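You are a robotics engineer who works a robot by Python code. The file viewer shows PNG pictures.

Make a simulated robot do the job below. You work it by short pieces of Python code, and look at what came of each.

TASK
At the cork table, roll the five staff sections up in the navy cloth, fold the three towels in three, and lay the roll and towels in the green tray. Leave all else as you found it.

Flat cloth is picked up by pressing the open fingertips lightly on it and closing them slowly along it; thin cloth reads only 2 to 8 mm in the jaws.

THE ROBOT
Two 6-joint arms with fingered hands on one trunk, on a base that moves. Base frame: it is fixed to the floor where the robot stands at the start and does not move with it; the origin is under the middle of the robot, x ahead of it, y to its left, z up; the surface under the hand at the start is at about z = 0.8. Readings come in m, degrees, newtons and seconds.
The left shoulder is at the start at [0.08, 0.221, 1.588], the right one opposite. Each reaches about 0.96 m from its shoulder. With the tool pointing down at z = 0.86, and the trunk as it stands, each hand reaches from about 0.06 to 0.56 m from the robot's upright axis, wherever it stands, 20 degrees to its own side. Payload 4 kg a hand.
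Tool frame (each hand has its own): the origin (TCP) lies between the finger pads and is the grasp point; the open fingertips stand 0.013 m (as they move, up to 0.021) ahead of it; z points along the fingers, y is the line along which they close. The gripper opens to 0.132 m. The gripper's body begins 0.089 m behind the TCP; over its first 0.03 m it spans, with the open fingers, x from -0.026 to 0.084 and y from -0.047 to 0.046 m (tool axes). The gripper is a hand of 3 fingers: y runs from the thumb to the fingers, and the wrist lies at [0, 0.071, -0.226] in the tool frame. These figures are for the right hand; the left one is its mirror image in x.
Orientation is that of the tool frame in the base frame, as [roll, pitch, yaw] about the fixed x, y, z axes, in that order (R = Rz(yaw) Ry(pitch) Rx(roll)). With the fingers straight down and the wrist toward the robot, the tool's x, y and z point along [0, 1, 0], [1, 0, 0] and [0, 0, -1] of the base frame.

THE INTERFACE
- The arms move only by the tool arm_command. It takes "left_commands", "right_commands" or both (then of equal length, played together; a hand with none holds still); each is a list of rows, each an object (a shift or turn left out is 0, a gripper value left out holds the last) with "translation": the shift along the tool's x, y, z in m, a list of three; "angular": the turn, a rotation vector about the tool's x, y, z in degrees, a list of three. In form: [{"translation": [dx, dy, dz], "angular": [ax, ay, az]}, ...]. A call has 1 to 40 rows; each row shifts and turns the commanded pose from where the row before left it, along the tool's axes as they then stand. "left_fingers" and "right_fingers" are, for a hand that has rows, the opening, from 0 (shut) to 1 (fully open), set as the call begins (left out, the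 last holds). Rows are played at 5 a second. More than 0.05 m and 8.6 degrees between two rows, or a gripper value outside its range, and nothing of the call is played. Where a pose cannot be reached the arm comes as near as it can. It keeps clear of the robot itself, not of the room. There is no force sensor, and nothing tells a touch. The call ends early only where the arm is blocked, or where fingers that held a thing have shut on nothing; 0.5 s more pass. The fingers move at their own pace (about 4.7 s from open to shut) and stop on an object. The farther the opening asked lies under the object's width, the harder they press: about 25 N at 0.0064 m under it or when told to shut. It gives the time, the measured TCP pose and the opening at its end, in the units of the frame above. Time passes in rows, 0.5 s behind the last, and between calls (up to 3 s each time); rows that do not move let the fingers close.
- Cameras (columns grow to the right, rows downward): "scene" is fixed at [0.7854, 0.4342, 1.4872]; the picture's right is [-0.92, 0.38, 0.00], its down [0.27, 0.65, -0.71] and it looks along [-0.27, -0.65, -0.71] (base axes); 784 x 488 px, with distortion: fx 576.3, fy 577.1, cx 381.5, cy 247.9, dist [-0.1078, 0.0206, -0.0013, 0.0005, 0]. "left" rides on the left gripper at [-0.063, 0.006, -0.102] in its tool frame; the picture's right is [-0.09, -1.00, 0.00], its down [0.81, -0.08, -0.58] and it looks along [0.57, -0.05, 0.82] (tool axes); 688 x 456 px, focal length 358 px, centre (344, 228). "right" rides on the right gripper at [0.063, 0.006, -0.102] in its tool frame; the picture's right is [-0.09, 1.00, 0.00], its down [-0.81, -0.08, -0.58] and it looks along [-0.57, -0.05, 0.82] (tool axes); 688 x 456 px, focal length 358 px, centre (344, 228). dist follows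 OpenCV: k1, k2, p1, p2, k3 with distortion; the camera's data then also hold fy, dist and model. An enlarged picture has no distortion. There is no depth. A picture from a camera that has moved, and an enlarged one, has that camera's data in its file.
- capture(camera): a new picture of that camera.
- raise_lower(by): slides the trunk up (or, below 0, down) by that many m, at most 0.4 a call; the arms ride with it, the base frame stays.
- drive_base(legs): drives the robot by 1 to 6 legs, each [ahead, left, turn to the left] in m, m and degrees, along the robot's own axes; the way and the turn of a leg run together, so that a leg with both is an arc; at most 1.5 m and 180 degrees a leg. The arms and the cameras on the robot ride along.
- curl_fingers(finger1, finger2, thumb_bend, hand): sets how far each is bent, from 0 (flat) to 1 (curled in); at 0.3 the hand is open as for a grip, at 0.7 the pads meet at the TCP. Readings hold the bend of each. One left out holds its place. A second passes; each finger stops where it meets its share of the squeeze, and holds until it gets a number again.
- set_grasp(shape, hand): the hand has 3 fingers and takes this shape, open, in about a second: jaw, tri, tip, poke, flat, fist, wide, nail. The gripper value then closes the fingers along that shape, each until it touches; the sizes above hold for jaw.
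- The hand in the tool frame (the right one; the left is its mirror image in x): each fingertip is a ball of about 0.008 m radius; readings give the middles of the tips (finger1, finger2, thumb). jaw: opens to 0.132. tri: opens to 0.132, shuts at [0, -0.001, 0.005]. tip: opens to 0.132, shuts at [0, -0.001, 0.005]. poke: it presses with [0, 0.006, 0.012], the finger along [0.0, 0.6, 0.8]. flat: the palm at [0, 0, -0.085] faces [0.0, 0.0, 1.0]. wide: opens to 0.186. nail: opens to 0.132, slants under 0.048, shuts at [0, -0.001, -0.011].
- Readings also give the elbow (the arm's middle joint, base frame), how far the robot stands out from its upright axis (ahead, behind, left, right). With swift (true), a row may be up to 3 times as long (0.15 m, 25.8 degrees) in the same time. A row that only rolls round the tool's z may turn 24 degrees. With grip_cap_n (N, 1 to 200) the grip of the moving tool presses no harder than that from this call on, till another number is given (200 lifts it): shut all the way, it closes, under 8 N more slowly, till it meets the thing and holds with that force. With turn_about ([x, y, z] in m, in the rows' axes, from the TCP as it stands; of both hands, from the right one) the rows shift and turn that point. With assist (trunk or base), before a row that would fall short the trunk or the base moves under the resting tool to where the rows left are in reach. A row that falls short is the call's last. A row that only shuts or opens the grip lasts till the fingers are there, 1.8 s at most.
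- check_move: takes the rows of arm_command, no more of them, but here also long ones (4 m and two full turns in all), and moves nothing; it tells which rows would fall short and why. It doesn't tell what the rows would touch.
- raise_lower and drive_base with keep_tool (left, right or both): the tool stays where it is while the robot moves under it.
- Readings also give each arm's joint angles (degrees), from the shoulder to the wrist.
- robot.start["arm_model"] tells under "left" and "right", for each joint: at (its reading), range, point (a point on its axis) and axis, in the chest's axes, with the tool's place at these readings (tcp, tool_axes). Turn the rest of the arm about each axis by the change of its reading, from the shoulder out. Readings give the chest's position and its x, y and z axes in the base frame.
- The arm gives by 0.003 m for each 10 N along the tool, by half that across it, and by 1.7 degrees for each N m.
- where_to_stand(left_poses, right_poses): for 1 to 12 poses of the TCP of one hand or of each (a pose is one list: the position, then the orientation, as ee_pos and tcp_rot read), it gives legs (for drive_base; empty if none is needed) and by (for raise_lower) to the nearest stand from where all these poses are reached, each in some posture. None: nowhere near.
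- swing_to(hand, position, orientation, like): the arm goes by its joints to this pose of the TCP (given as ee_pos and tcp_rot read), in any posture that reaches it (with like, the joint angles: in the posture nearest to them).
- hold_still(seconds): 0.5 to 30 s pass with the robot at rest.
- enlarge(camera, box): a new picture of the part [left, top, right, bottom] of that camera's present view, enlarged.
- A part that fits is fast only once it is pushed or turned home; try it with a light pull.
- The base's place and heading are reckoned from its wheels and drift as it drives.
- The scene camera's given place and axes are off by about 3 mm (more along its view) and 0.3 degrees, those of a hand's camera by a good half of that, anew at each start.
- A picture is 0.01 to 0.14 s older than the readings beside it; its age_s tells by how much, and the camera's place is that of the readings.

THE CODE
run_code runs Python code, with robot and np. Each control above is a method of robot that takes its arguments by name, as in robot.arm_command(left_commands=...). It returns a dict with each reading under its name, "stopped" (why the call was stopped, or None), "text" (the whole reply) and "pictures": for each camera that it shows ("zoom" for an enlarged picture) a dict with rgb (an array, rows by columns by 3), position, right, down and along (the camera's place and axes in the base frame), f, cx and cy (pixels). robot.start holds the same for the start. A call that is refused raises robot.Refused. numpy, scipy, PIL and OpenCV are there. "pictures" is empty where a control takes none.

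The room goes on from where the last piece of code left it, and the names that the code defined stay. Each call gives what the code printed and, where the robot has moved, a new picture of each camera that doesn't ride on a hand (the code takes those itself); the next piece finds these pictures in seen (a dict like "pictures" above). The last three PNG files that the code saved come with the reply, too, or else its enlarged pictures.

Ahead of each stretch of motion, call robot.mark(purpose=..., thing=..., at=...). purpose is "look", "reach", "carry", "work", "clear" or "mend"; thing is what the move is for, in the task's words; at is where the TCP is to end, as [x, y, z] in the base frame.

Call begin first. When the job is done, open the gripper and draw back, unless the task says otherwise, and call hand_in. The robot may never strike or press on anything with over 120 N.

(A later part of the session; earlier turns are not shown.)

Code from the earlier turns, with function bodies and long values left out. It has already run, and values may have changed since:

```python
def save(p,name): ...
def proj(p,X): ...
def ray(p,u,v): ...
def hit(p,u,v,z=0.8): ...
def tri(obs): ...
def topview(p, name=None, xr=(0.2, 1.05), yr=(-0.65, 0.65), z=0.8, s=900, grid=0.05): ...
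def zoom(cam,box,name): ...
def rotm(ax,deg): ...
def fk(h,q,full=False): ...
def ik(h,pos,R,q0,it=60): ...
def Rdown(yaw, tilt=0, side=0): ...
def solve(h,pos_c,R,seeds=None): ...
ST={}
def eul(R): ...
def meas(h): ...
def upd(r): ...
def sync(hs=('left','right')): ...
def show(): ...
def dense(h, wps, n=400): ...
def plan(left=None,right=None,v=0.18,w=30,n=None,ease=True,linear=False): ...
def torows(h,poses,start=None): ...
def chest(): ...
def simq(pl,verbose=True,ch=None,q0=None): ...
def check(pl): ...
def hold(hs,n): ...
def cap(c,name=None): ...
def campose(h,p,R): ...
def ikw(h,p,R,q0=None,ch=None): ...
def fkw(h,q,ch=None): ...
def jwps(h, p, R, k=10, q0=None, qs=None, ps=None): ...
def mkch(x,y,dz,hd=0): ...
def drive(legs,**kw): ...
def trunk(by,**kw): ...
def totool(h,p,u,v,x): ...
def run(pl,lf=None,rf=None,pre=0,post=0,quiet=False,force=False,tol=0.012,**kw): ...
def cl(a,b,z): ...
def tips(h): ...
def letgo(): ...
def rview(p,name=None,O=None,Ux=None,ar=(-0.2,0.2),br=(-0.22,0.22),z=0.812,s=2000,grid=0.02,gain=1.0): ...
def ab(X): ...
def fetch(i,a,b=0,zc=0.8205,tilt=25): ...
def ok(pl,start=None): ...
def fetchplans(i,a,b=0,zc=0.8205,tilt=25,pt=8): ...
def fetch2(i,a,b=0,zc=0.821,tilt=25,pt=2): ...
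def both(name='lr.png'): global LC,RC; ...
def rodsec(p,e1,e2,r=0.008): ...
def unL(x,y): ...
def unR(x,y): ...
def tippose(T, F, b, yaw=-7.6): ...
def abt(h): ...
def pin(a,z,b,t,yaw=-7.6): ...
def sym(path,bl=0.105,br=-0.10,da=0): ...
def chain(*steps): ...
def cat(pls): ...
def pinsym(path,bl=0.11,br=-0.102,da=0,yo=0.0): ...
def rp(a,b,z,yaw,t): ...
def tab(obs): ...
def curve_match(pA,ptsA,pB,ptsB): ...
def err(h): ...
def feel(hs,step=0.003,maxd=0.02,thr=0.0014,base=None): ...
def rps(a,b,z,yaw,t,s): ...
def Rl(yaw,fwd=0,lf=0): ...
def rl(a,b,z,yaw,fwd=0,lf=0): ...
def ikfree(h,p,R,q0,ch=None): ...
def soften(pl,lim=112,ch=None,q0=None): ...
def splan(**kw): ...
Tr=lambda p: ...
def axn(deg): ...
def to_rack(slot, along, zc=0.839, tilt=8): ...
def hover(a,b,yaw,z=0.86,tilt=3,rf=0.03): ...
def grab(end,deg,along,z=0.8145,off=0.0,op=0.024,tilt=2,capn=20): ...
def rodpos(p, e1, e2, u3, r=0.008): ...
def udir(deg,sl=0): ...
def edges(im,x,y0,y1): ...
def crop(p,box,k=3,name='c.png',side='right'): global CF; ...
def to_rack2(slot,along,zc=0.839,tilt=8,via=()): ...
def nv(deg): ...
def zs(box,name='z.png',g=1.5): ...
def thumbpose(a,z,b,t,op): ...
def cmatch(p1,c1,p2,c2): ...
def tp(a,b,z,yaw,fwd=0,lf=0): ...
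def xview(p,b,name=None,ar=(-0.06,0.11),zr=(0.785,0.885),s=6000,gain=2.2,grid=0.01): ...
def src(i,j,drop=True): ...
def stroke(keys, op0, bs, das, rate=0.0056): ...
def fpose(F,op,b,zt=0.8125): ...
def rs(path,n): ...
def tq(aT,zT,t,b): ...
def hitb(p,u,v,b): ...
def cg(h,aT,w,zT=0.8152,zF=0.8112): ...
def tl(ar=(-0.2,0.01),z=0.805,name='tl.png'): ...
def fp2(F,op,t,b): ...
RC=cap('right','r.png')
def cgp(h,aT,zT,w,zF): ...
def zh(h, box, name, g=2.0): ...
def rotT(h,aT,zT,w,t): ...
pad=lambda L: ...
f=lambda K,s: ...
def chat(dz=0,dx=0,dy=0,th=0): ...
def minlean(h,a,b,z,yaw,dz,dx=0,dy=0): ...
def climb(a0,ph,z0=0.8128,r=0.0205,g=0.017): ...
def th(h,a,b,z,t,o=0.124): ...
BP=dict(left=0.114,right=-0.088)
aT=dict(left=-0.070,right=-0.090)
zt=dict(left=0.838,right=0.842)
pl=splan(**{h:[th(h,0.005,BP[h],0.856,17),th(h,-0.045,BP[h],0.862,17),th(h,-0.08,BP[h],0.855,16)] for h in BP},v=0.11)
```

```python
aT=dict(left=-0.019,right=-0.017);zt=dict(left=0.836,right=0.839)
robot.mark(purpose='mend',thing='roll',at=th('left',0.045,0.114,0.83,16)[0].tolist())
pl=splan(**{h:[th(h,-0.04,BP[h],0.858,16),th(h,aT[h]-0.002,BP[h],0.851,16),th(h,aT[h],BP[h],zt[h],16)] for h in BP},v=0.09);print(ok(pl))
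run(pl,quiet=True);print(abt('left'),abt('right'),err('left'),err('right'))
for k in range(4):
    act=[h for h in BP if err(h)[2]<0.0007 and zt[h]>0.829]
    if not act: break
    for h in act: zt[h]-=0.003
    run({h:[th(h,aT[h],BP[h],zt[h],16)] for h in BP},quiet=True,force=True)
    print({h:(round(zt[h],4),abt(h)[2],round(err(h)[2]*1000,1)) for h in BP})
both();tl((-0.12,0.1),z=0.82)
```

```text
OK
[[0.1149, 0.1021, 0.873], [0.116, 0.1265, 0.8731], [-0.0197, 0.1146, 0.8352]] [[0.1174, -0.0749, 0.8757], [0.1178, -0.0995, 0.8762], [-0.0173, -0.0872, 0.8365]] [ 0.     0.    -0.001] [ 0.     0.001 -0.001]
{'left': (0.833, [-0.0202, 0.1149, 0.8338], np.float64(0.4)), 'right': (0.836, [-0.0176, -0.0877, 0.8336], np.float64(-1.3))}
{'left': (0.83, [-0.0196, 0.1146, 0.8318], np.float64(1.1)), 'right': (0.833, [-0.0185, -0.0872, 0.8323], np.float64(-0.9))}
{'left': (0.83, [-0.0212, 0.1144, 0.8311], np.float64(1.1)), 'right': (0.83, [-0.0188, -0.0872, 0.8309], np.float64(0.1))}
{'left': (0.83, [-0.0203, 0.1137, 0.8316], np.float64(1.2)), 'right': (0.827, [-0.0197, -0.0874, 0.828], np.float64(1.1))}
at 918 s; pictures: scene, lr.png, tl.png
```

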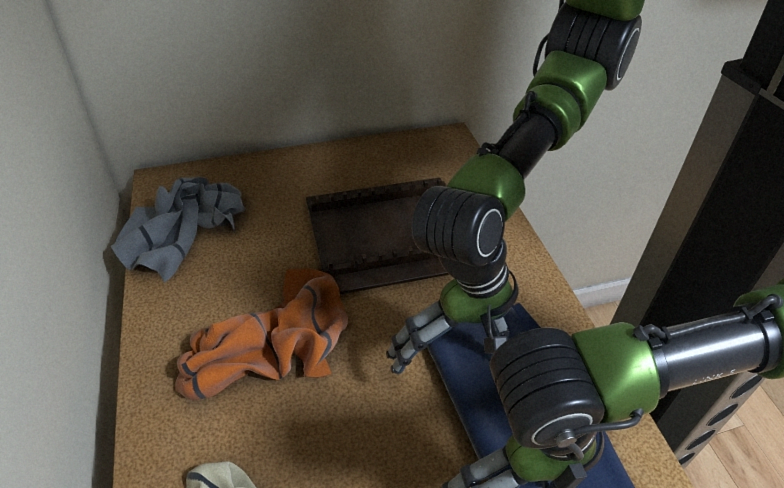

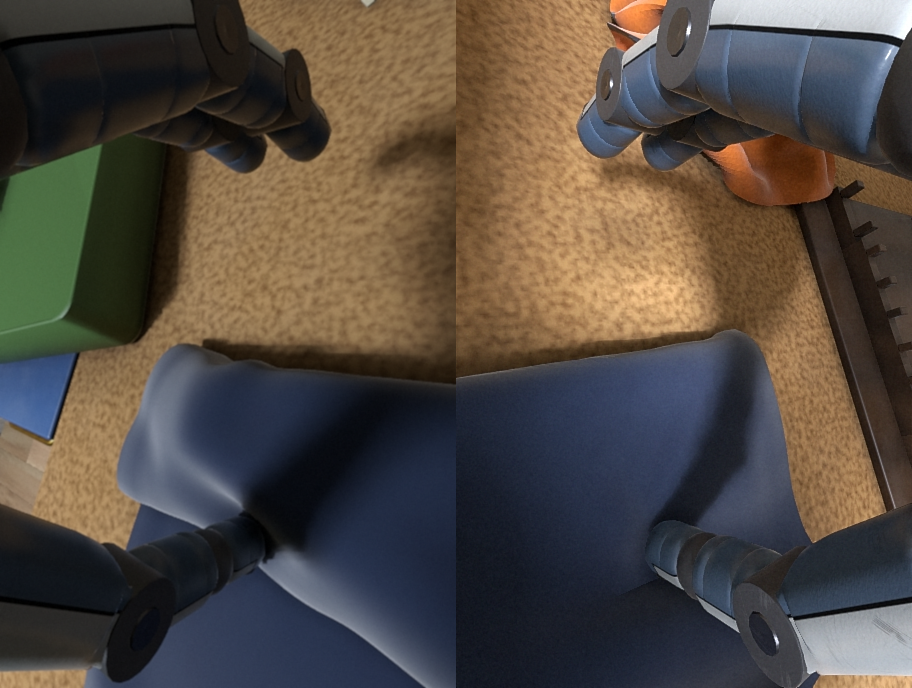

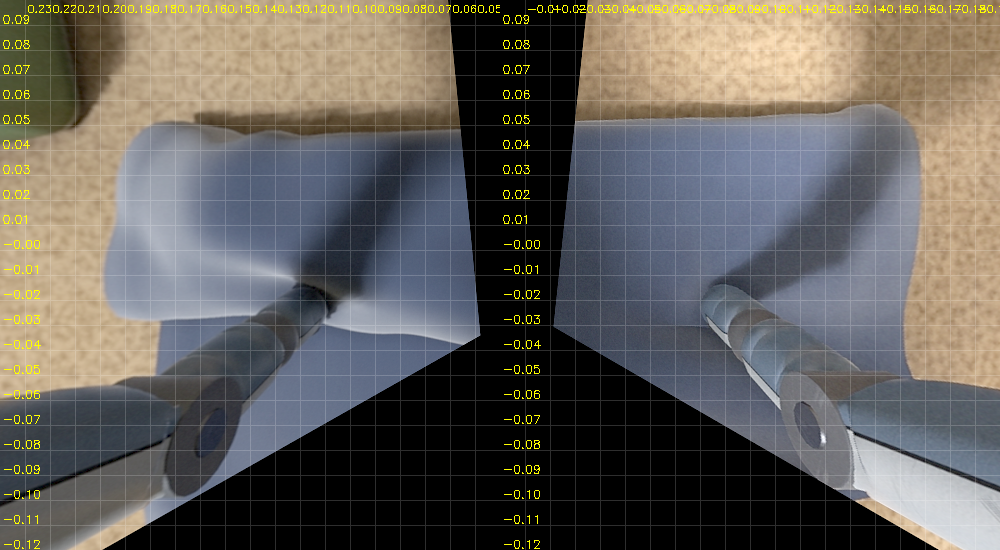

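```python
pl=splan(left=[th('left',0.012,0.114,0.830,16),th('left',0.046,0.114,0.8295,16)],right=[th('right',0.014,-0.088,0.8295,16),th('right',0.05,-0.088,0.8295,16)],n=10);print(ok(pl))
run(pl,quiet=True);print(abt('left'),abt('right'),err('left'),err('right'))
pl=splan(**{h:[th(h,0.044,BP[h],0.855,16),th(h,0.0,BP[h],0.862,16),th(h,-0.04,BP[h],0.855,15)] for h in BP},v=0.11);print(ok(pl))
run(pl,quiet=True);both();tl((-0.1,0.12),z=0.812);z=zs([360,260,640,488],'z.png',2.2)
```

```text
OK
[[0.176, 0.1017, 0.8679], [0.1771, 0.1261, 0.868], [0.0403, 0.1137, 0.8331]] [[0.1832, -0.075, 0.8682], [0.1836, -0.0996, 0.8686], [0.0465, -0.0873, 0.8308]] [-0.004  0.001  0.002] [-0.001  0.001  0.001]
OK
at 923 s; pictures: scene, lr.png, tl.png, z.png
```

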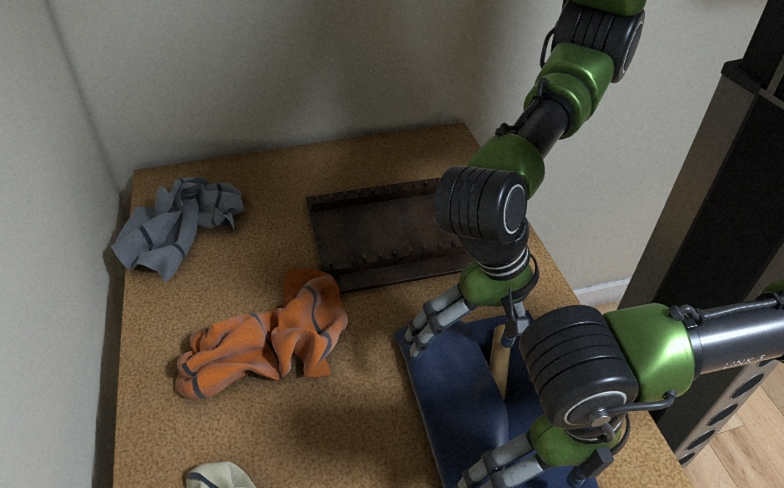

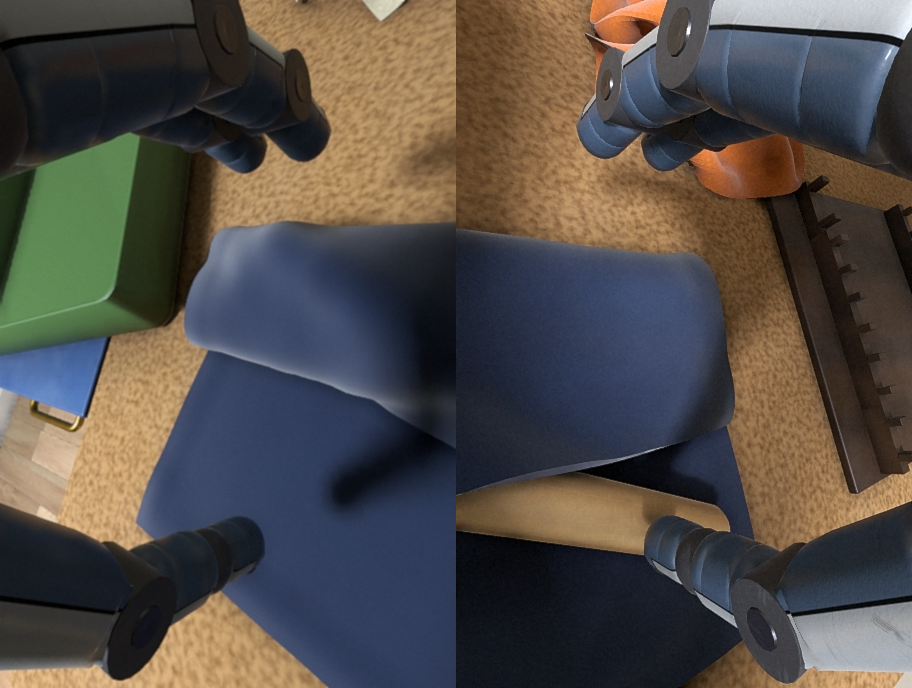

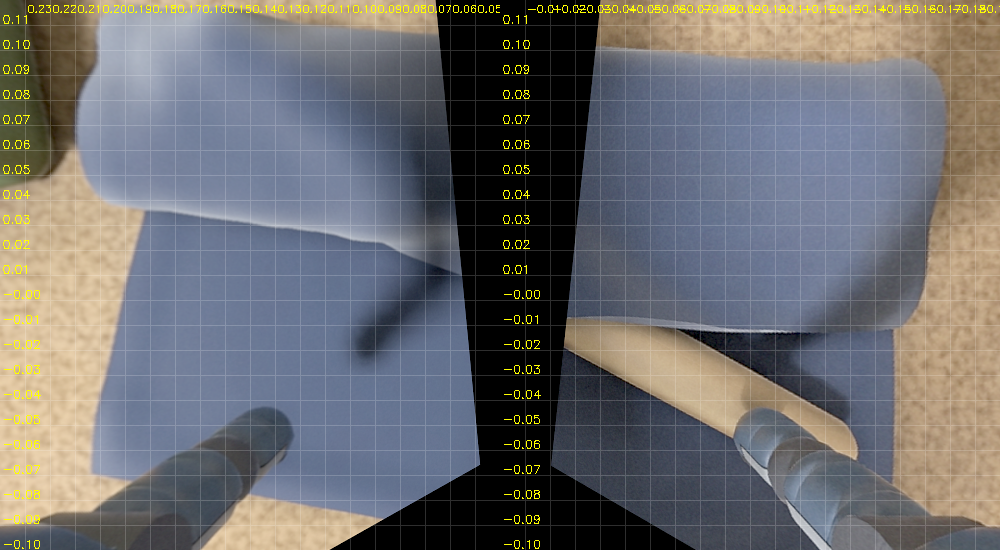

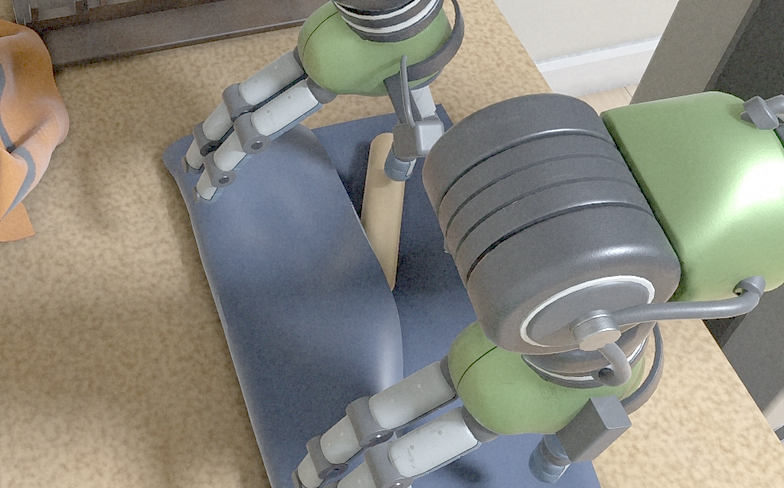

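```python
print(ab(hit(RC,*unR(725,525),0.816)),ab(hit(RC,*unR(560,510),0.816)),ab(hit(RC,*unR(470,500),0.818)))
robot.mark(purpose='mend',thing='staff section',at=th('right',-0.01,-0.105,0.816,16)[0].tolist())
pl=cat(chain(dict(right=[th('right',-0.066,-0.088,0.85,16),th('right',-0.074,-0.087,0.832,16),th('right',-0.072,-0.088,0.8165,17)],v=0.08),
  dict(right=[th('right',-0.045,-0.098,0.816,17),th('right',-0.014,-0.104,0.816,17)],v=0.04)));pl=soften(pl);print(ok(pl))
run(pl,quiet=True);print(abt('right'),err('right'));both();tl((-0.1,0.12),z=0.812);z=zs([360,260,640,488],'z.png',2.2)
```

```text
[-0.058 -0.137  0.816] [-0.024 -0.06   0.816] [-0.01  -0.031  0.818]
OK
[[0.1201, -0.0912, 0.8544], [0.1205, -0.1158, 0.855], [-0.015, -0.1033, 0.8139]] [ 0.     0.    -0.002]
at 927 s; pictures: scene, lr.png, tl.png, z.png
```

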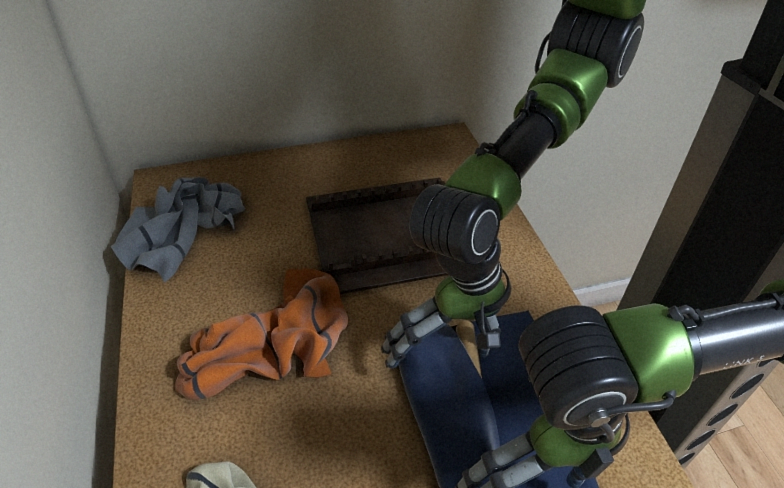

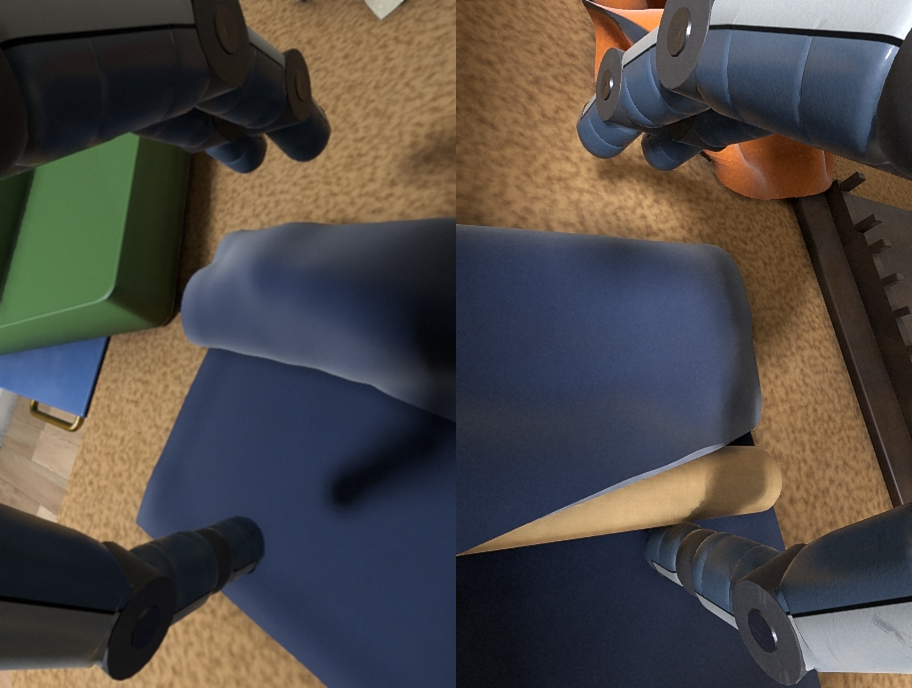

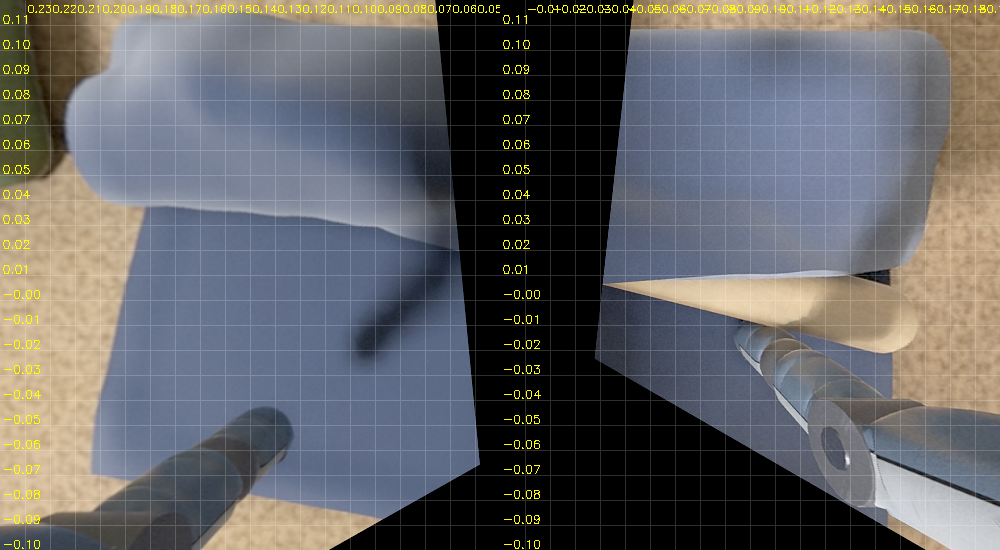

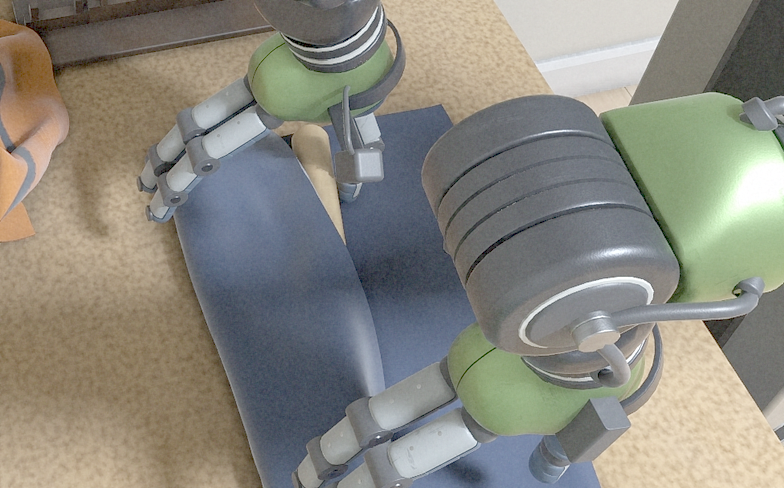

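```python
print([ab(hit(RC,*unR(u,v),z_)).round(4).tolist() for u,v,z_ in[(778,478,0.818),(760,447,0.816),(768,512,0.816),(776,515,0.8035),(790,560,0.8035)]])
robot.mark(purpose='mend',thing='staff section',at=th('right',-0.002,-0.135,0.817,17)[0].tolist())
pl=cat(chain(dict(right=[th('right',-0.028,-0.115,0.821,17),th('right',-0.036,-0.15,0.823,17),th('right',-0.026,-0.171,0.82,17),th('right',-0.009,-0.170,0.8165,17)],v=0.08)));pl=soften(pl);print(ok(pl))
run(pl,quiet=True);print(abt('right'),err('right'));both();tl((-0.1,0.12),z=0.816)
```

```text
[[-0.0095, -0.1587, 0.818], [0.005, -0.1554, 0.816], [-0.0207, -0.1495, 0.816], [-0.0285, -0.1649, 0.8035], [-0.0487, -0.1656, 0.8035]]
OK
[[0.1251, -0.1571, 0.8554], [0.1254, -0.1817, 0.856], [-0.0098, -0.1692, 0.8142]] [ 0.     0.    -0.002]
at 929 s; pictures: scene, lr.png, tl.png
```

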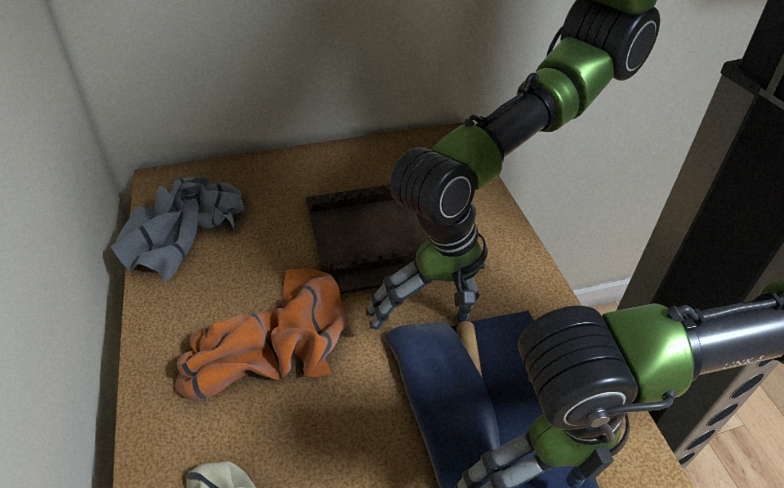

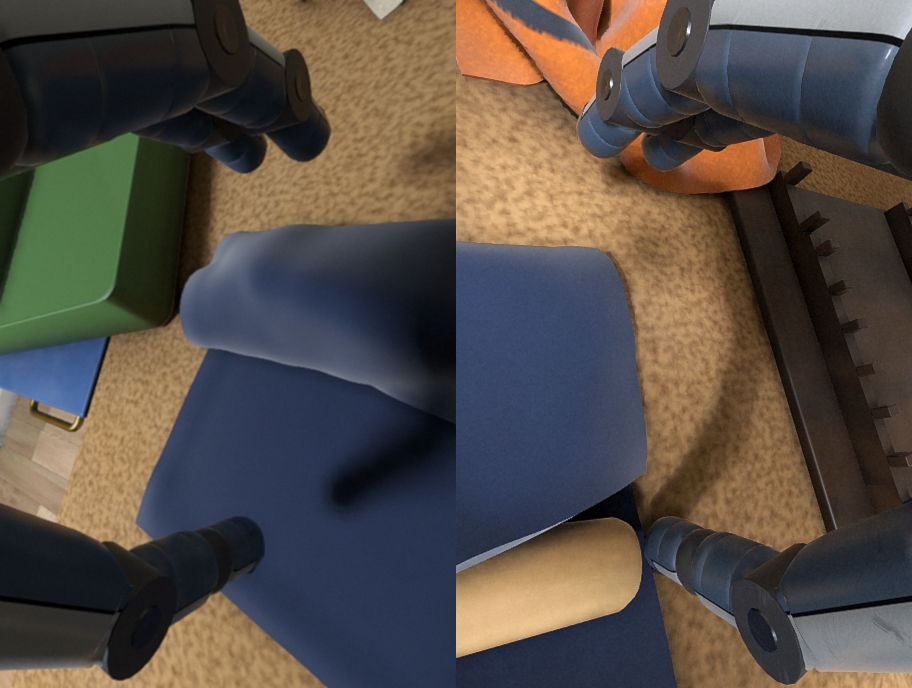

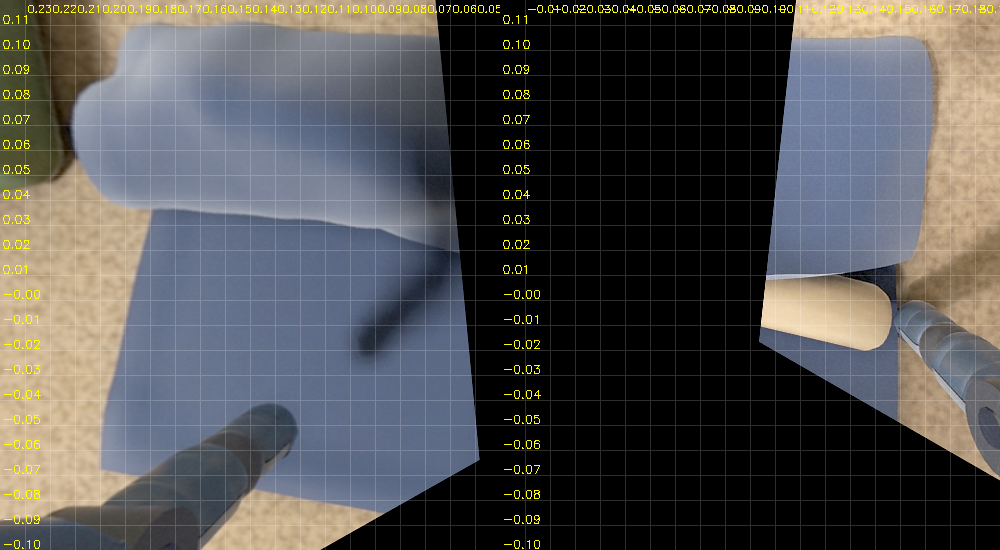

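```python
pl=splan(right=[th('right',-0.004,-0.144,0.818,17)],v=0.03);print(ok(pl))
run(pl,quiet=True);print(abt('right'),err('right'));both('a.png')
BP=dict(left=0.112,right=-0.092)
robot.mark(purpose='reach',thing='navy cloth and staff sections',at=th('right',-0.022,-0.092,0.815,1)[0].tolist())
pl=splan(left=[th('left',-0.02,0.113,0.85,14),th('left',0.0,0.112,0.845,13),th('left',0.008,0.112,0.83,13),th('left',0.01,0.112,0.8165,14)],right=[th('right',-0.012,-0.153,0.819,17),th('right',-0.031,-0.143,0.82,17),th('right',-0.03,-0.11,0.819,16),th('right',-0.022,-0.092,0.8165,15)],v=0.07);print(ok(pl))
run(pl,quiet=True);print(abt('left'),abt('right'));both();tl((-0.06,0.16),z=0.816);z=zs([360,260,640,488],'z.png',2.2)
```

```text
OK
[[0.1298, -0.1318, 0.8567], [0.1302, -0.1564, 0.8573], [-0.0051, -0.1444, 0.8155]] [-0.    -0.001 -0.002]
OK
[[0.1456, 0.0997, 0.8485], [0.1467, 0.1241, 0.8486], [0.0096, 0.1116, 0.8147]] [[0.1131, -0.0796, 0.8501], [0.1137, -0.1042, 0.8506], [-0.0231, -0.0925, 0.8138]]
at 934 s; pictures: scene, lr.png, tl.png, z.png
```

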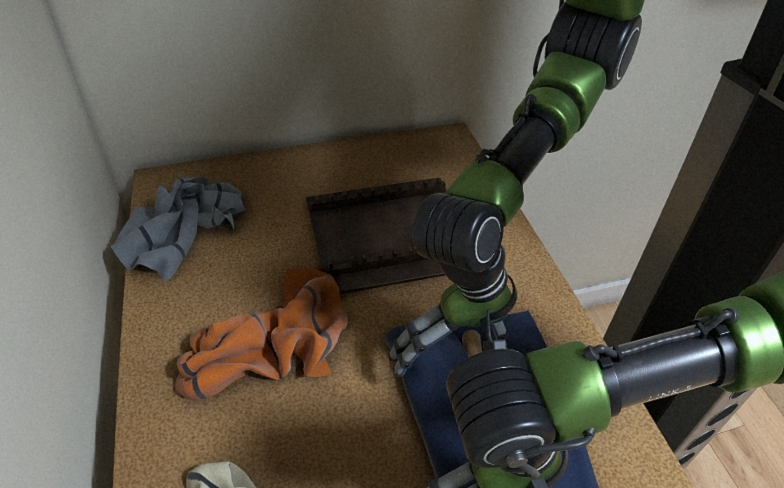

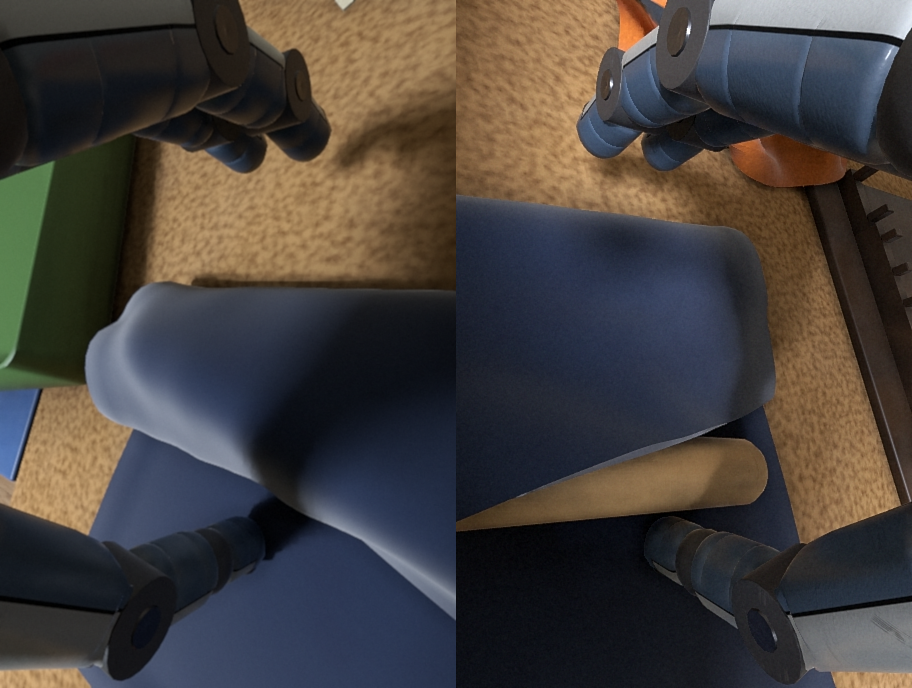

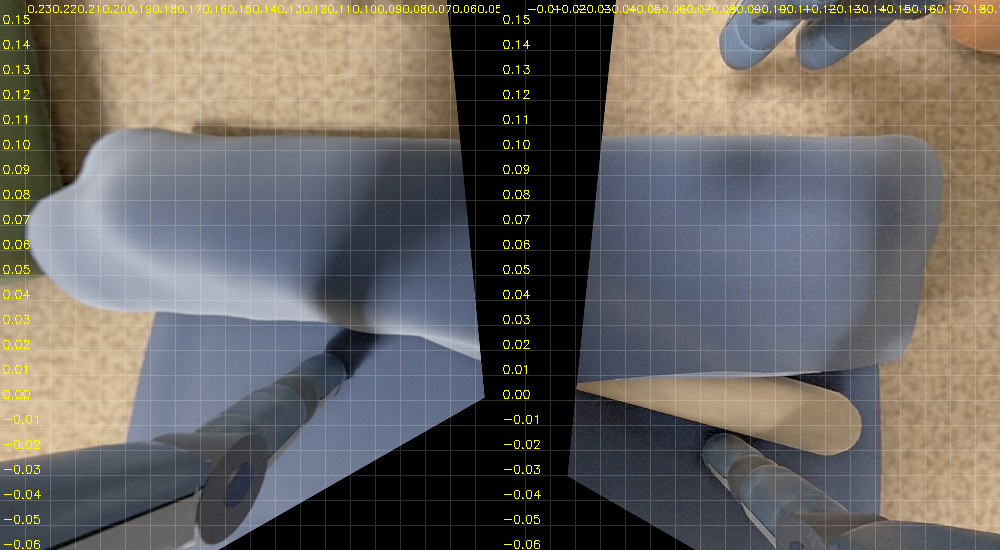

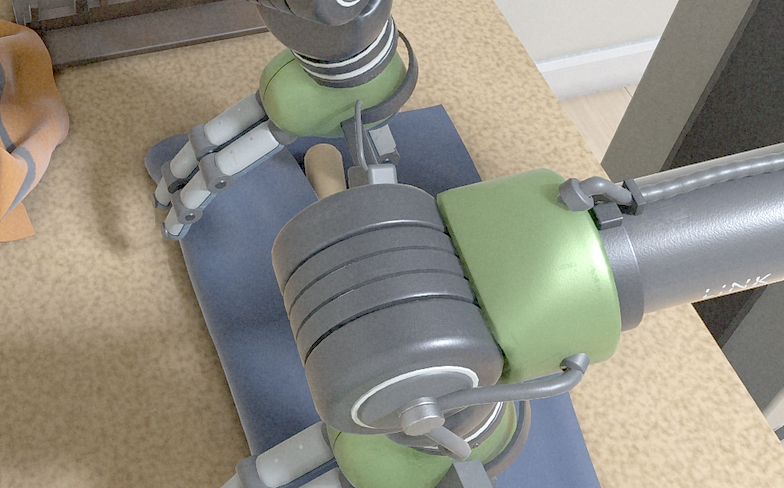

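```python
KL=[((0.010,0.8155),(0.150,0.8115)),((0.018,0.8155),(0.116,0.8115)),((0.031,0.8155),(0.113,0.8115))]
KR=[((-0.021,0.8145),(0.119,0.8125)),((-0.006,0.8138),(0.115,0.8125)),((0.032,0.8135),(0.114,0.8125))]
pl=splan(left=[tippose(*KL[0],BP['left'])[0]],right=[th('right',-0.018,-0.092,0.8155,7),tippose(*KR[0],BP['right'])[0]],n=6);print(ok(pl))
run(pl,quiet=True);print(abt('left'),abt('right'),err('left'),err('right'))
a,oa=stroke(KL,0.124,{'left':BP['left']},{'left':0});b,ob=stroke(KR,0.124,{'right':BP['right']},{'right':0})
pl=soften({'left':a['left'],'right':b['right']});print(ok(pl),len(a['left']),len(b['right']),oa,ob)
robot.mark(purpose='work',thing='navy cloth and staff sections',at=pl['left'][-1][0].tolist())
run(pl,lf=0.082,rf=0.08,grip_cap_n=12,quiet=True);print(ST['left_width'],ST['right_width'],abt('left'),abt('right'),err('left'),err('right'));both();tl((-0.06,0.16),z=0.82)
```

```text
OK
[[0.1503, 0.1006, 0.8162], [0.1513, 0.125, 0.8161], [0.0096, 0.1125, 0.8104]] [[0.1195, -0.0793, 0.8102], [0.1201, -0.1039, 0.8105], [-0.0215, -0.0921, 0.8124]] [0.001 0.    0.   ] [ 0.001 -0.    -0.002]
OK 11 11 0.06609750300709517 0.06600609733428363
0.084 0.064 [[0.1204, 0.1006, 0.8155], [0.121, 0.1247, 0.8154], [0.0201, 0.1132, 0.8117]] [[0.1125, -0.0801, 0.8109], [0.1119, -0.1043, 0.8115], [0.0317, -0.0928, 0.8125]] [-0.     0.001  0.   ] [ 0.    -0.    -0.001]
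at 939 s; pictures: scene, lr.png, tl.png
```

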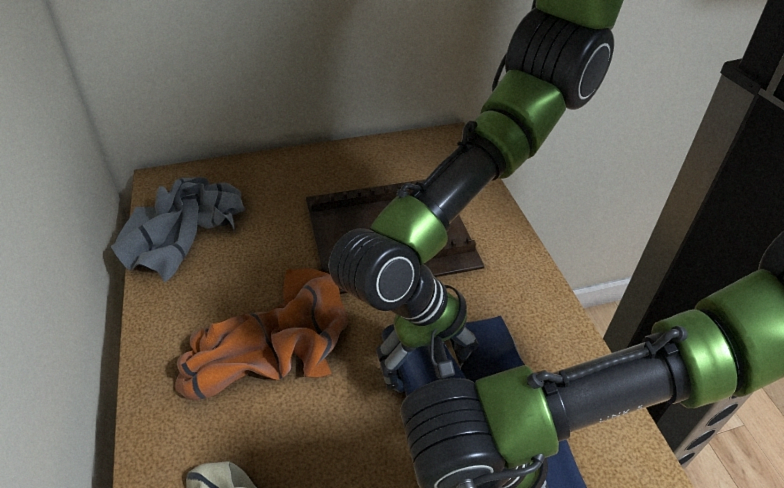

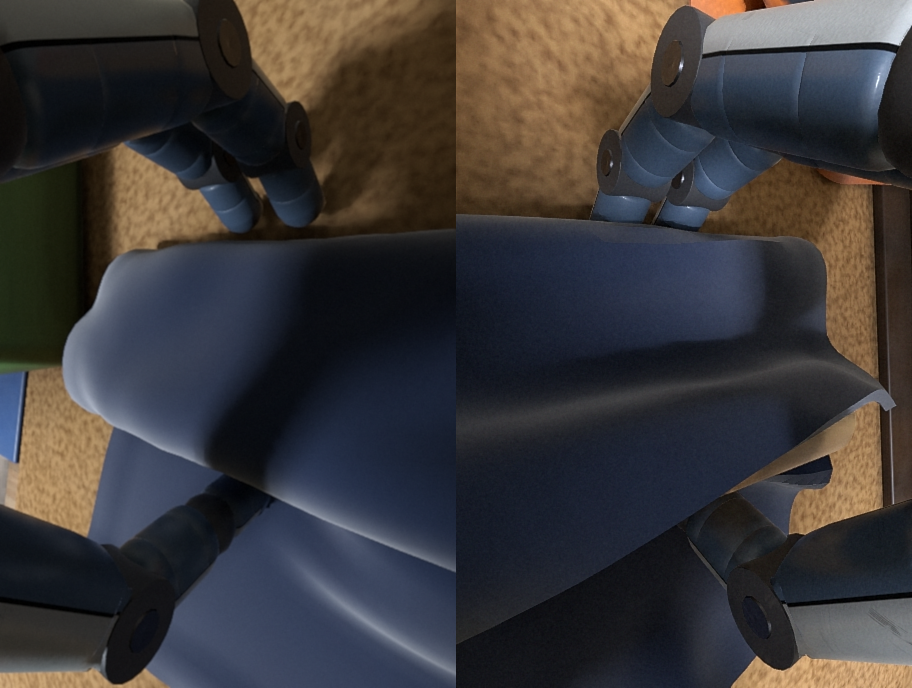

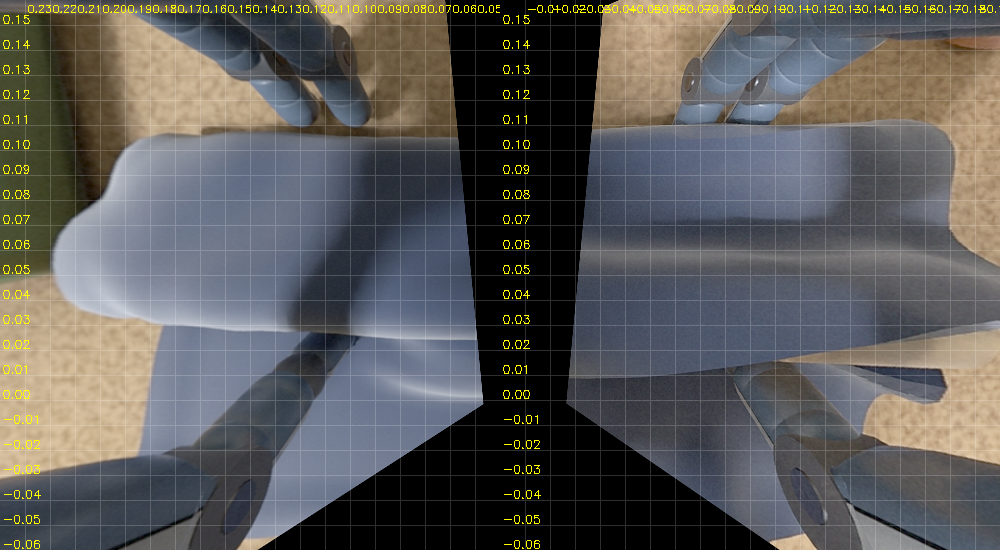

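```python
pl=splan(right=[th('right',0.035,-0.092,0.8215,2,0.08),th('right',0.043,-0.092,0.828,4,0.08),th('right',0.053,-0.092,0.8315,5,0.08)],n=8);print(ok(pl))
robot.mark(purpose='work',thing='staff section',at=pl['right'][-1][0].tolist())
run(pl,rf=0.084,quiet=True);print(ST['right_width'],abt('right'),err('right'));both();tl((-0.06,0.16),z=0.83)
```

```text
OK
0.083 [[0.1497, -0.0796, 0.839], [0.1494, -0.1038, 0.8387], [0.0505, -0.0913, 0.8302]] [-0.    -0.    -0.001]
at 941 s; pictures: scene, lr.png, tl.png
```

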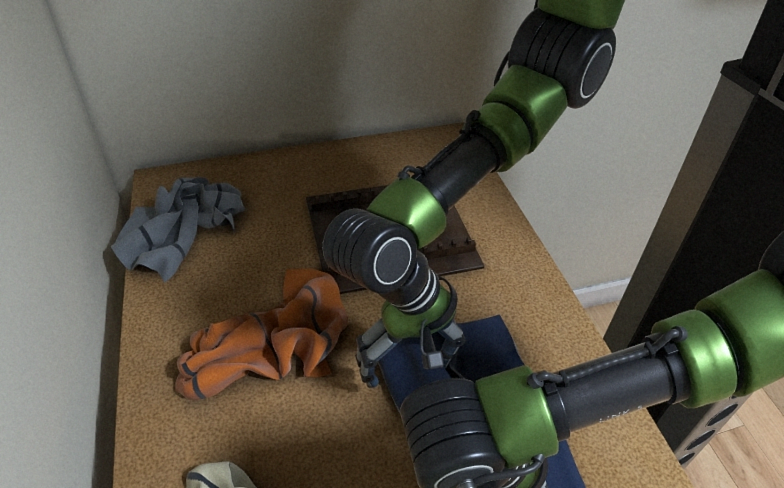

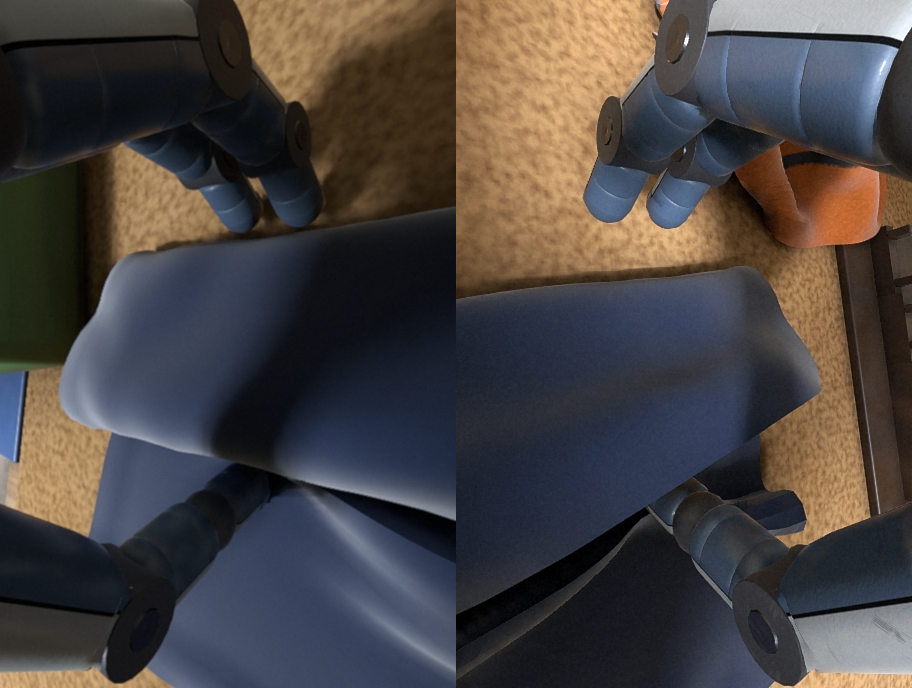

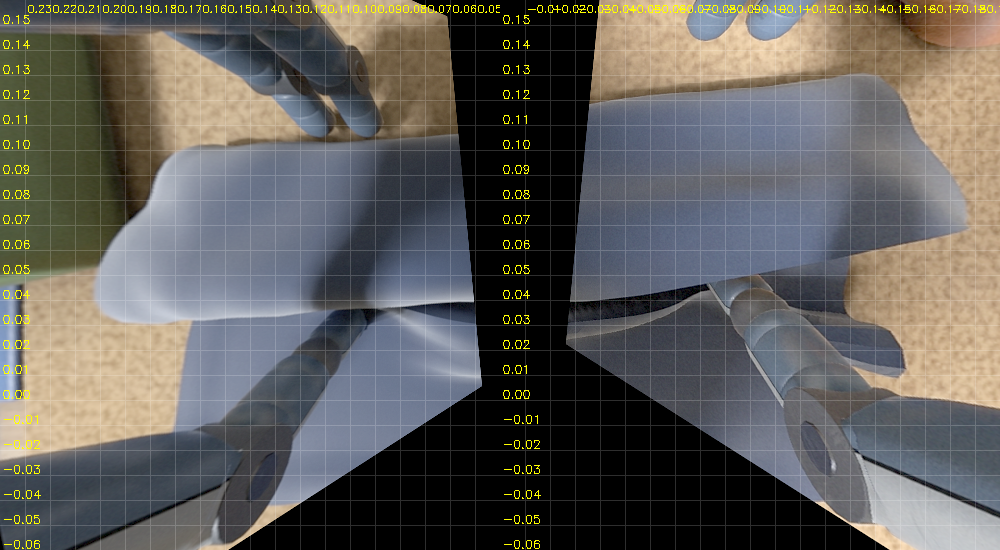

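```python
robot.mark(purpose='reach',thing='navy cloth',at=th('left',-0.045,0.13,0.83,22)[0].tolist())
pl={}
for h,(a0,b0,z0,t0),(a1,b1,z1) in(('left',(0.02,0.112,0.8125,2),(-0.045,0.13,0.838)),('right',(0.051,-0.092,0.8315,5),(-0.045,-0.10,0.84))):
    rows=[];N=13;ss=lambda x:(lambda y:y*y*(3-2*y))(np.clip(x,0,1))
    for k in range(1,N+1):
        o=min(0.084+0.0056*k,0.124);e=ss((k-3)/10);u=ss(k/7)
        rows.append(th(h,a0-0.008*ss(k/4)+(a1-a0+0.008)*e,b0+(b1-b0)*e,z0+(z1-z0)*ss(k/9),t0+(21-t0)*u,o))
    pl[h]=rows
pl=soften(pl);print(ok(pl))
run(pl,lf=0.124,rf=0.124,quiet=True);print(abt('left'),abt('right'));both();tl((-0.11,0.14),z=0.806);z=zs([360,260,640,488],'z.png',2.2)
```

```text
OK
[[0.0859, 0.1184, 0.8869], [0.0862, 0.1416, 0.8866], [-0.0455, 0.1314, 0.8364]] [[0.0854, -0.0888, 0.8886], [0.0851, -0.1122, 0.8891], [-0.0457, -0.0997, 0.8377]]
at 944 s; pictures: scene, lr.png, tl.png, z.png
```

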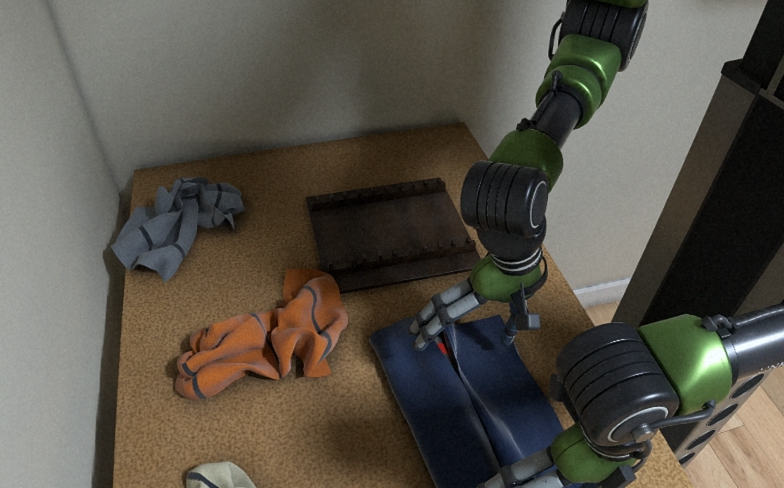

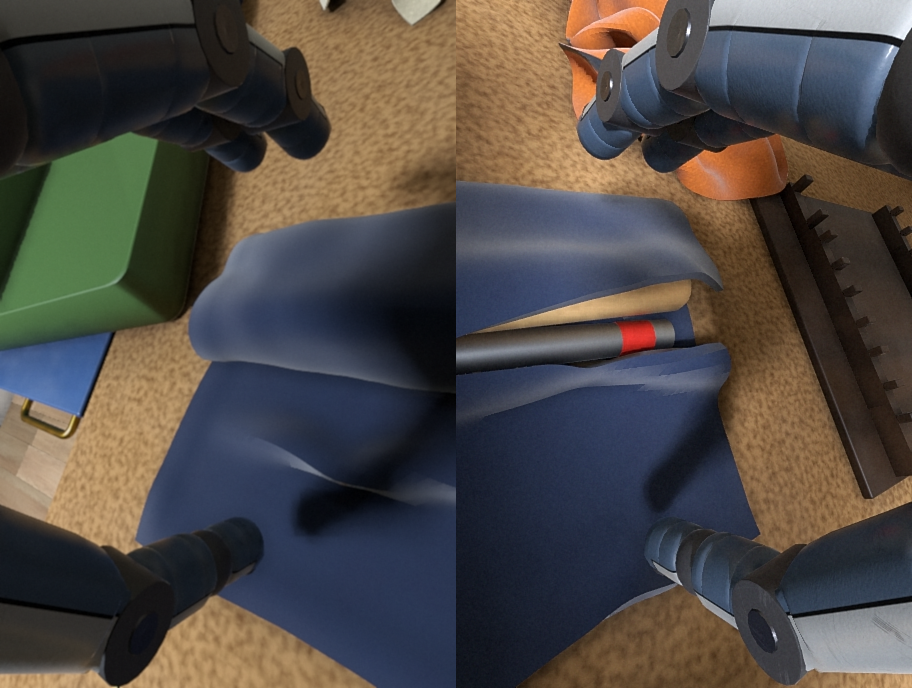

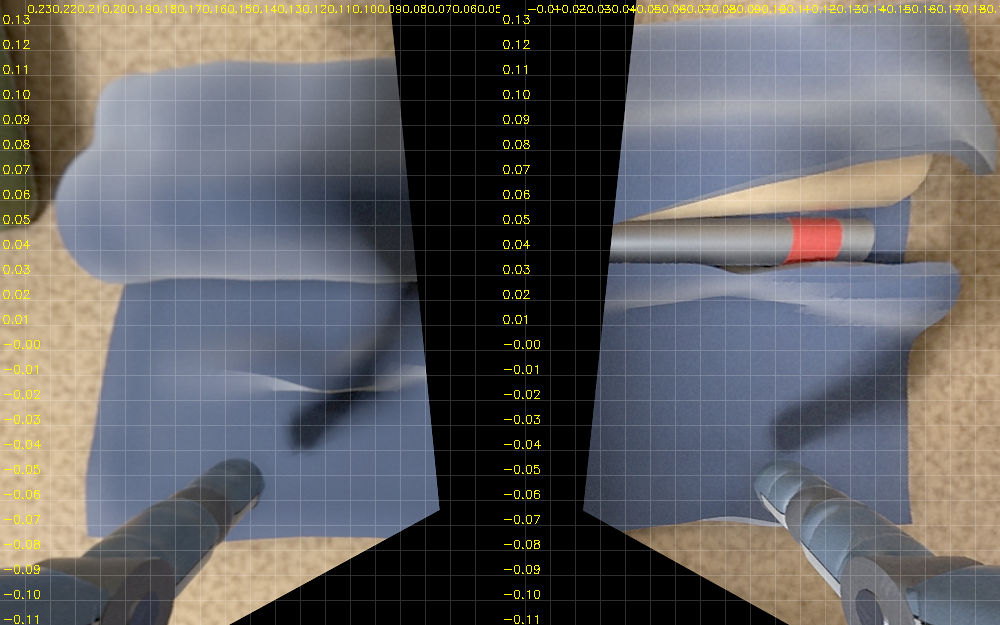

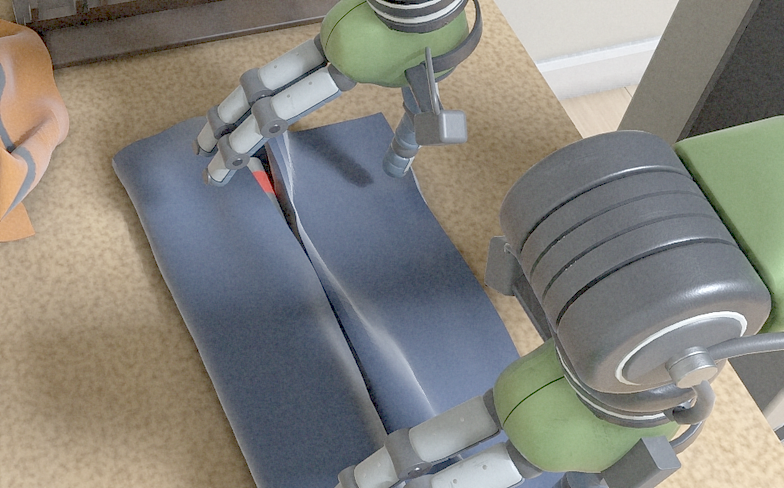

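```python
robot.mark(purpose='work',thing='navy cloth',at=th('left',-0.14,0.135,0.81,22)[0].tolist())
pl=cat(chain(dict(left=[th('left',-0.052,0.135,0.822,22),th('left',-0.053,0.135,0.809,22)],right=[th('right',-0.049,-0.102,0.822,22),th('right',-0.05,-0.102,0.8098,22)],n=4),
  dict(left=[th('left',-0.146,0.135,0.8088,22)],right=[th('right',-0.15,-0.102,0.8094,22)],v=0.06),
  dict(left=[th('left',-0.143,0.135,0.835,21)],right=[th('right',-0.147,-0.102,0.835,21)],n=3)));pl=soften(pl);print(ok(pl))
run(pl,quiet=True);print(abt('left'),abt('right'));both();tl((-0.19,0.08),z=0.808);z=zs([400,260,680,488],'z.png',2.2)
```

```text
OK
[[-0.0126, 0.1233, 0.8836], [-0.0124, 0.1465, 0.8834], [-0.1437, 0.1362, 0.8325]] [[-0.0164, -0.0912, 0.882], [-0.0167, -0.1146, 0.8825], [-0.1475, -0.1021, 0.8309]]
at 949 s; pictures: scene, lr.png, tl.png, z.png
```

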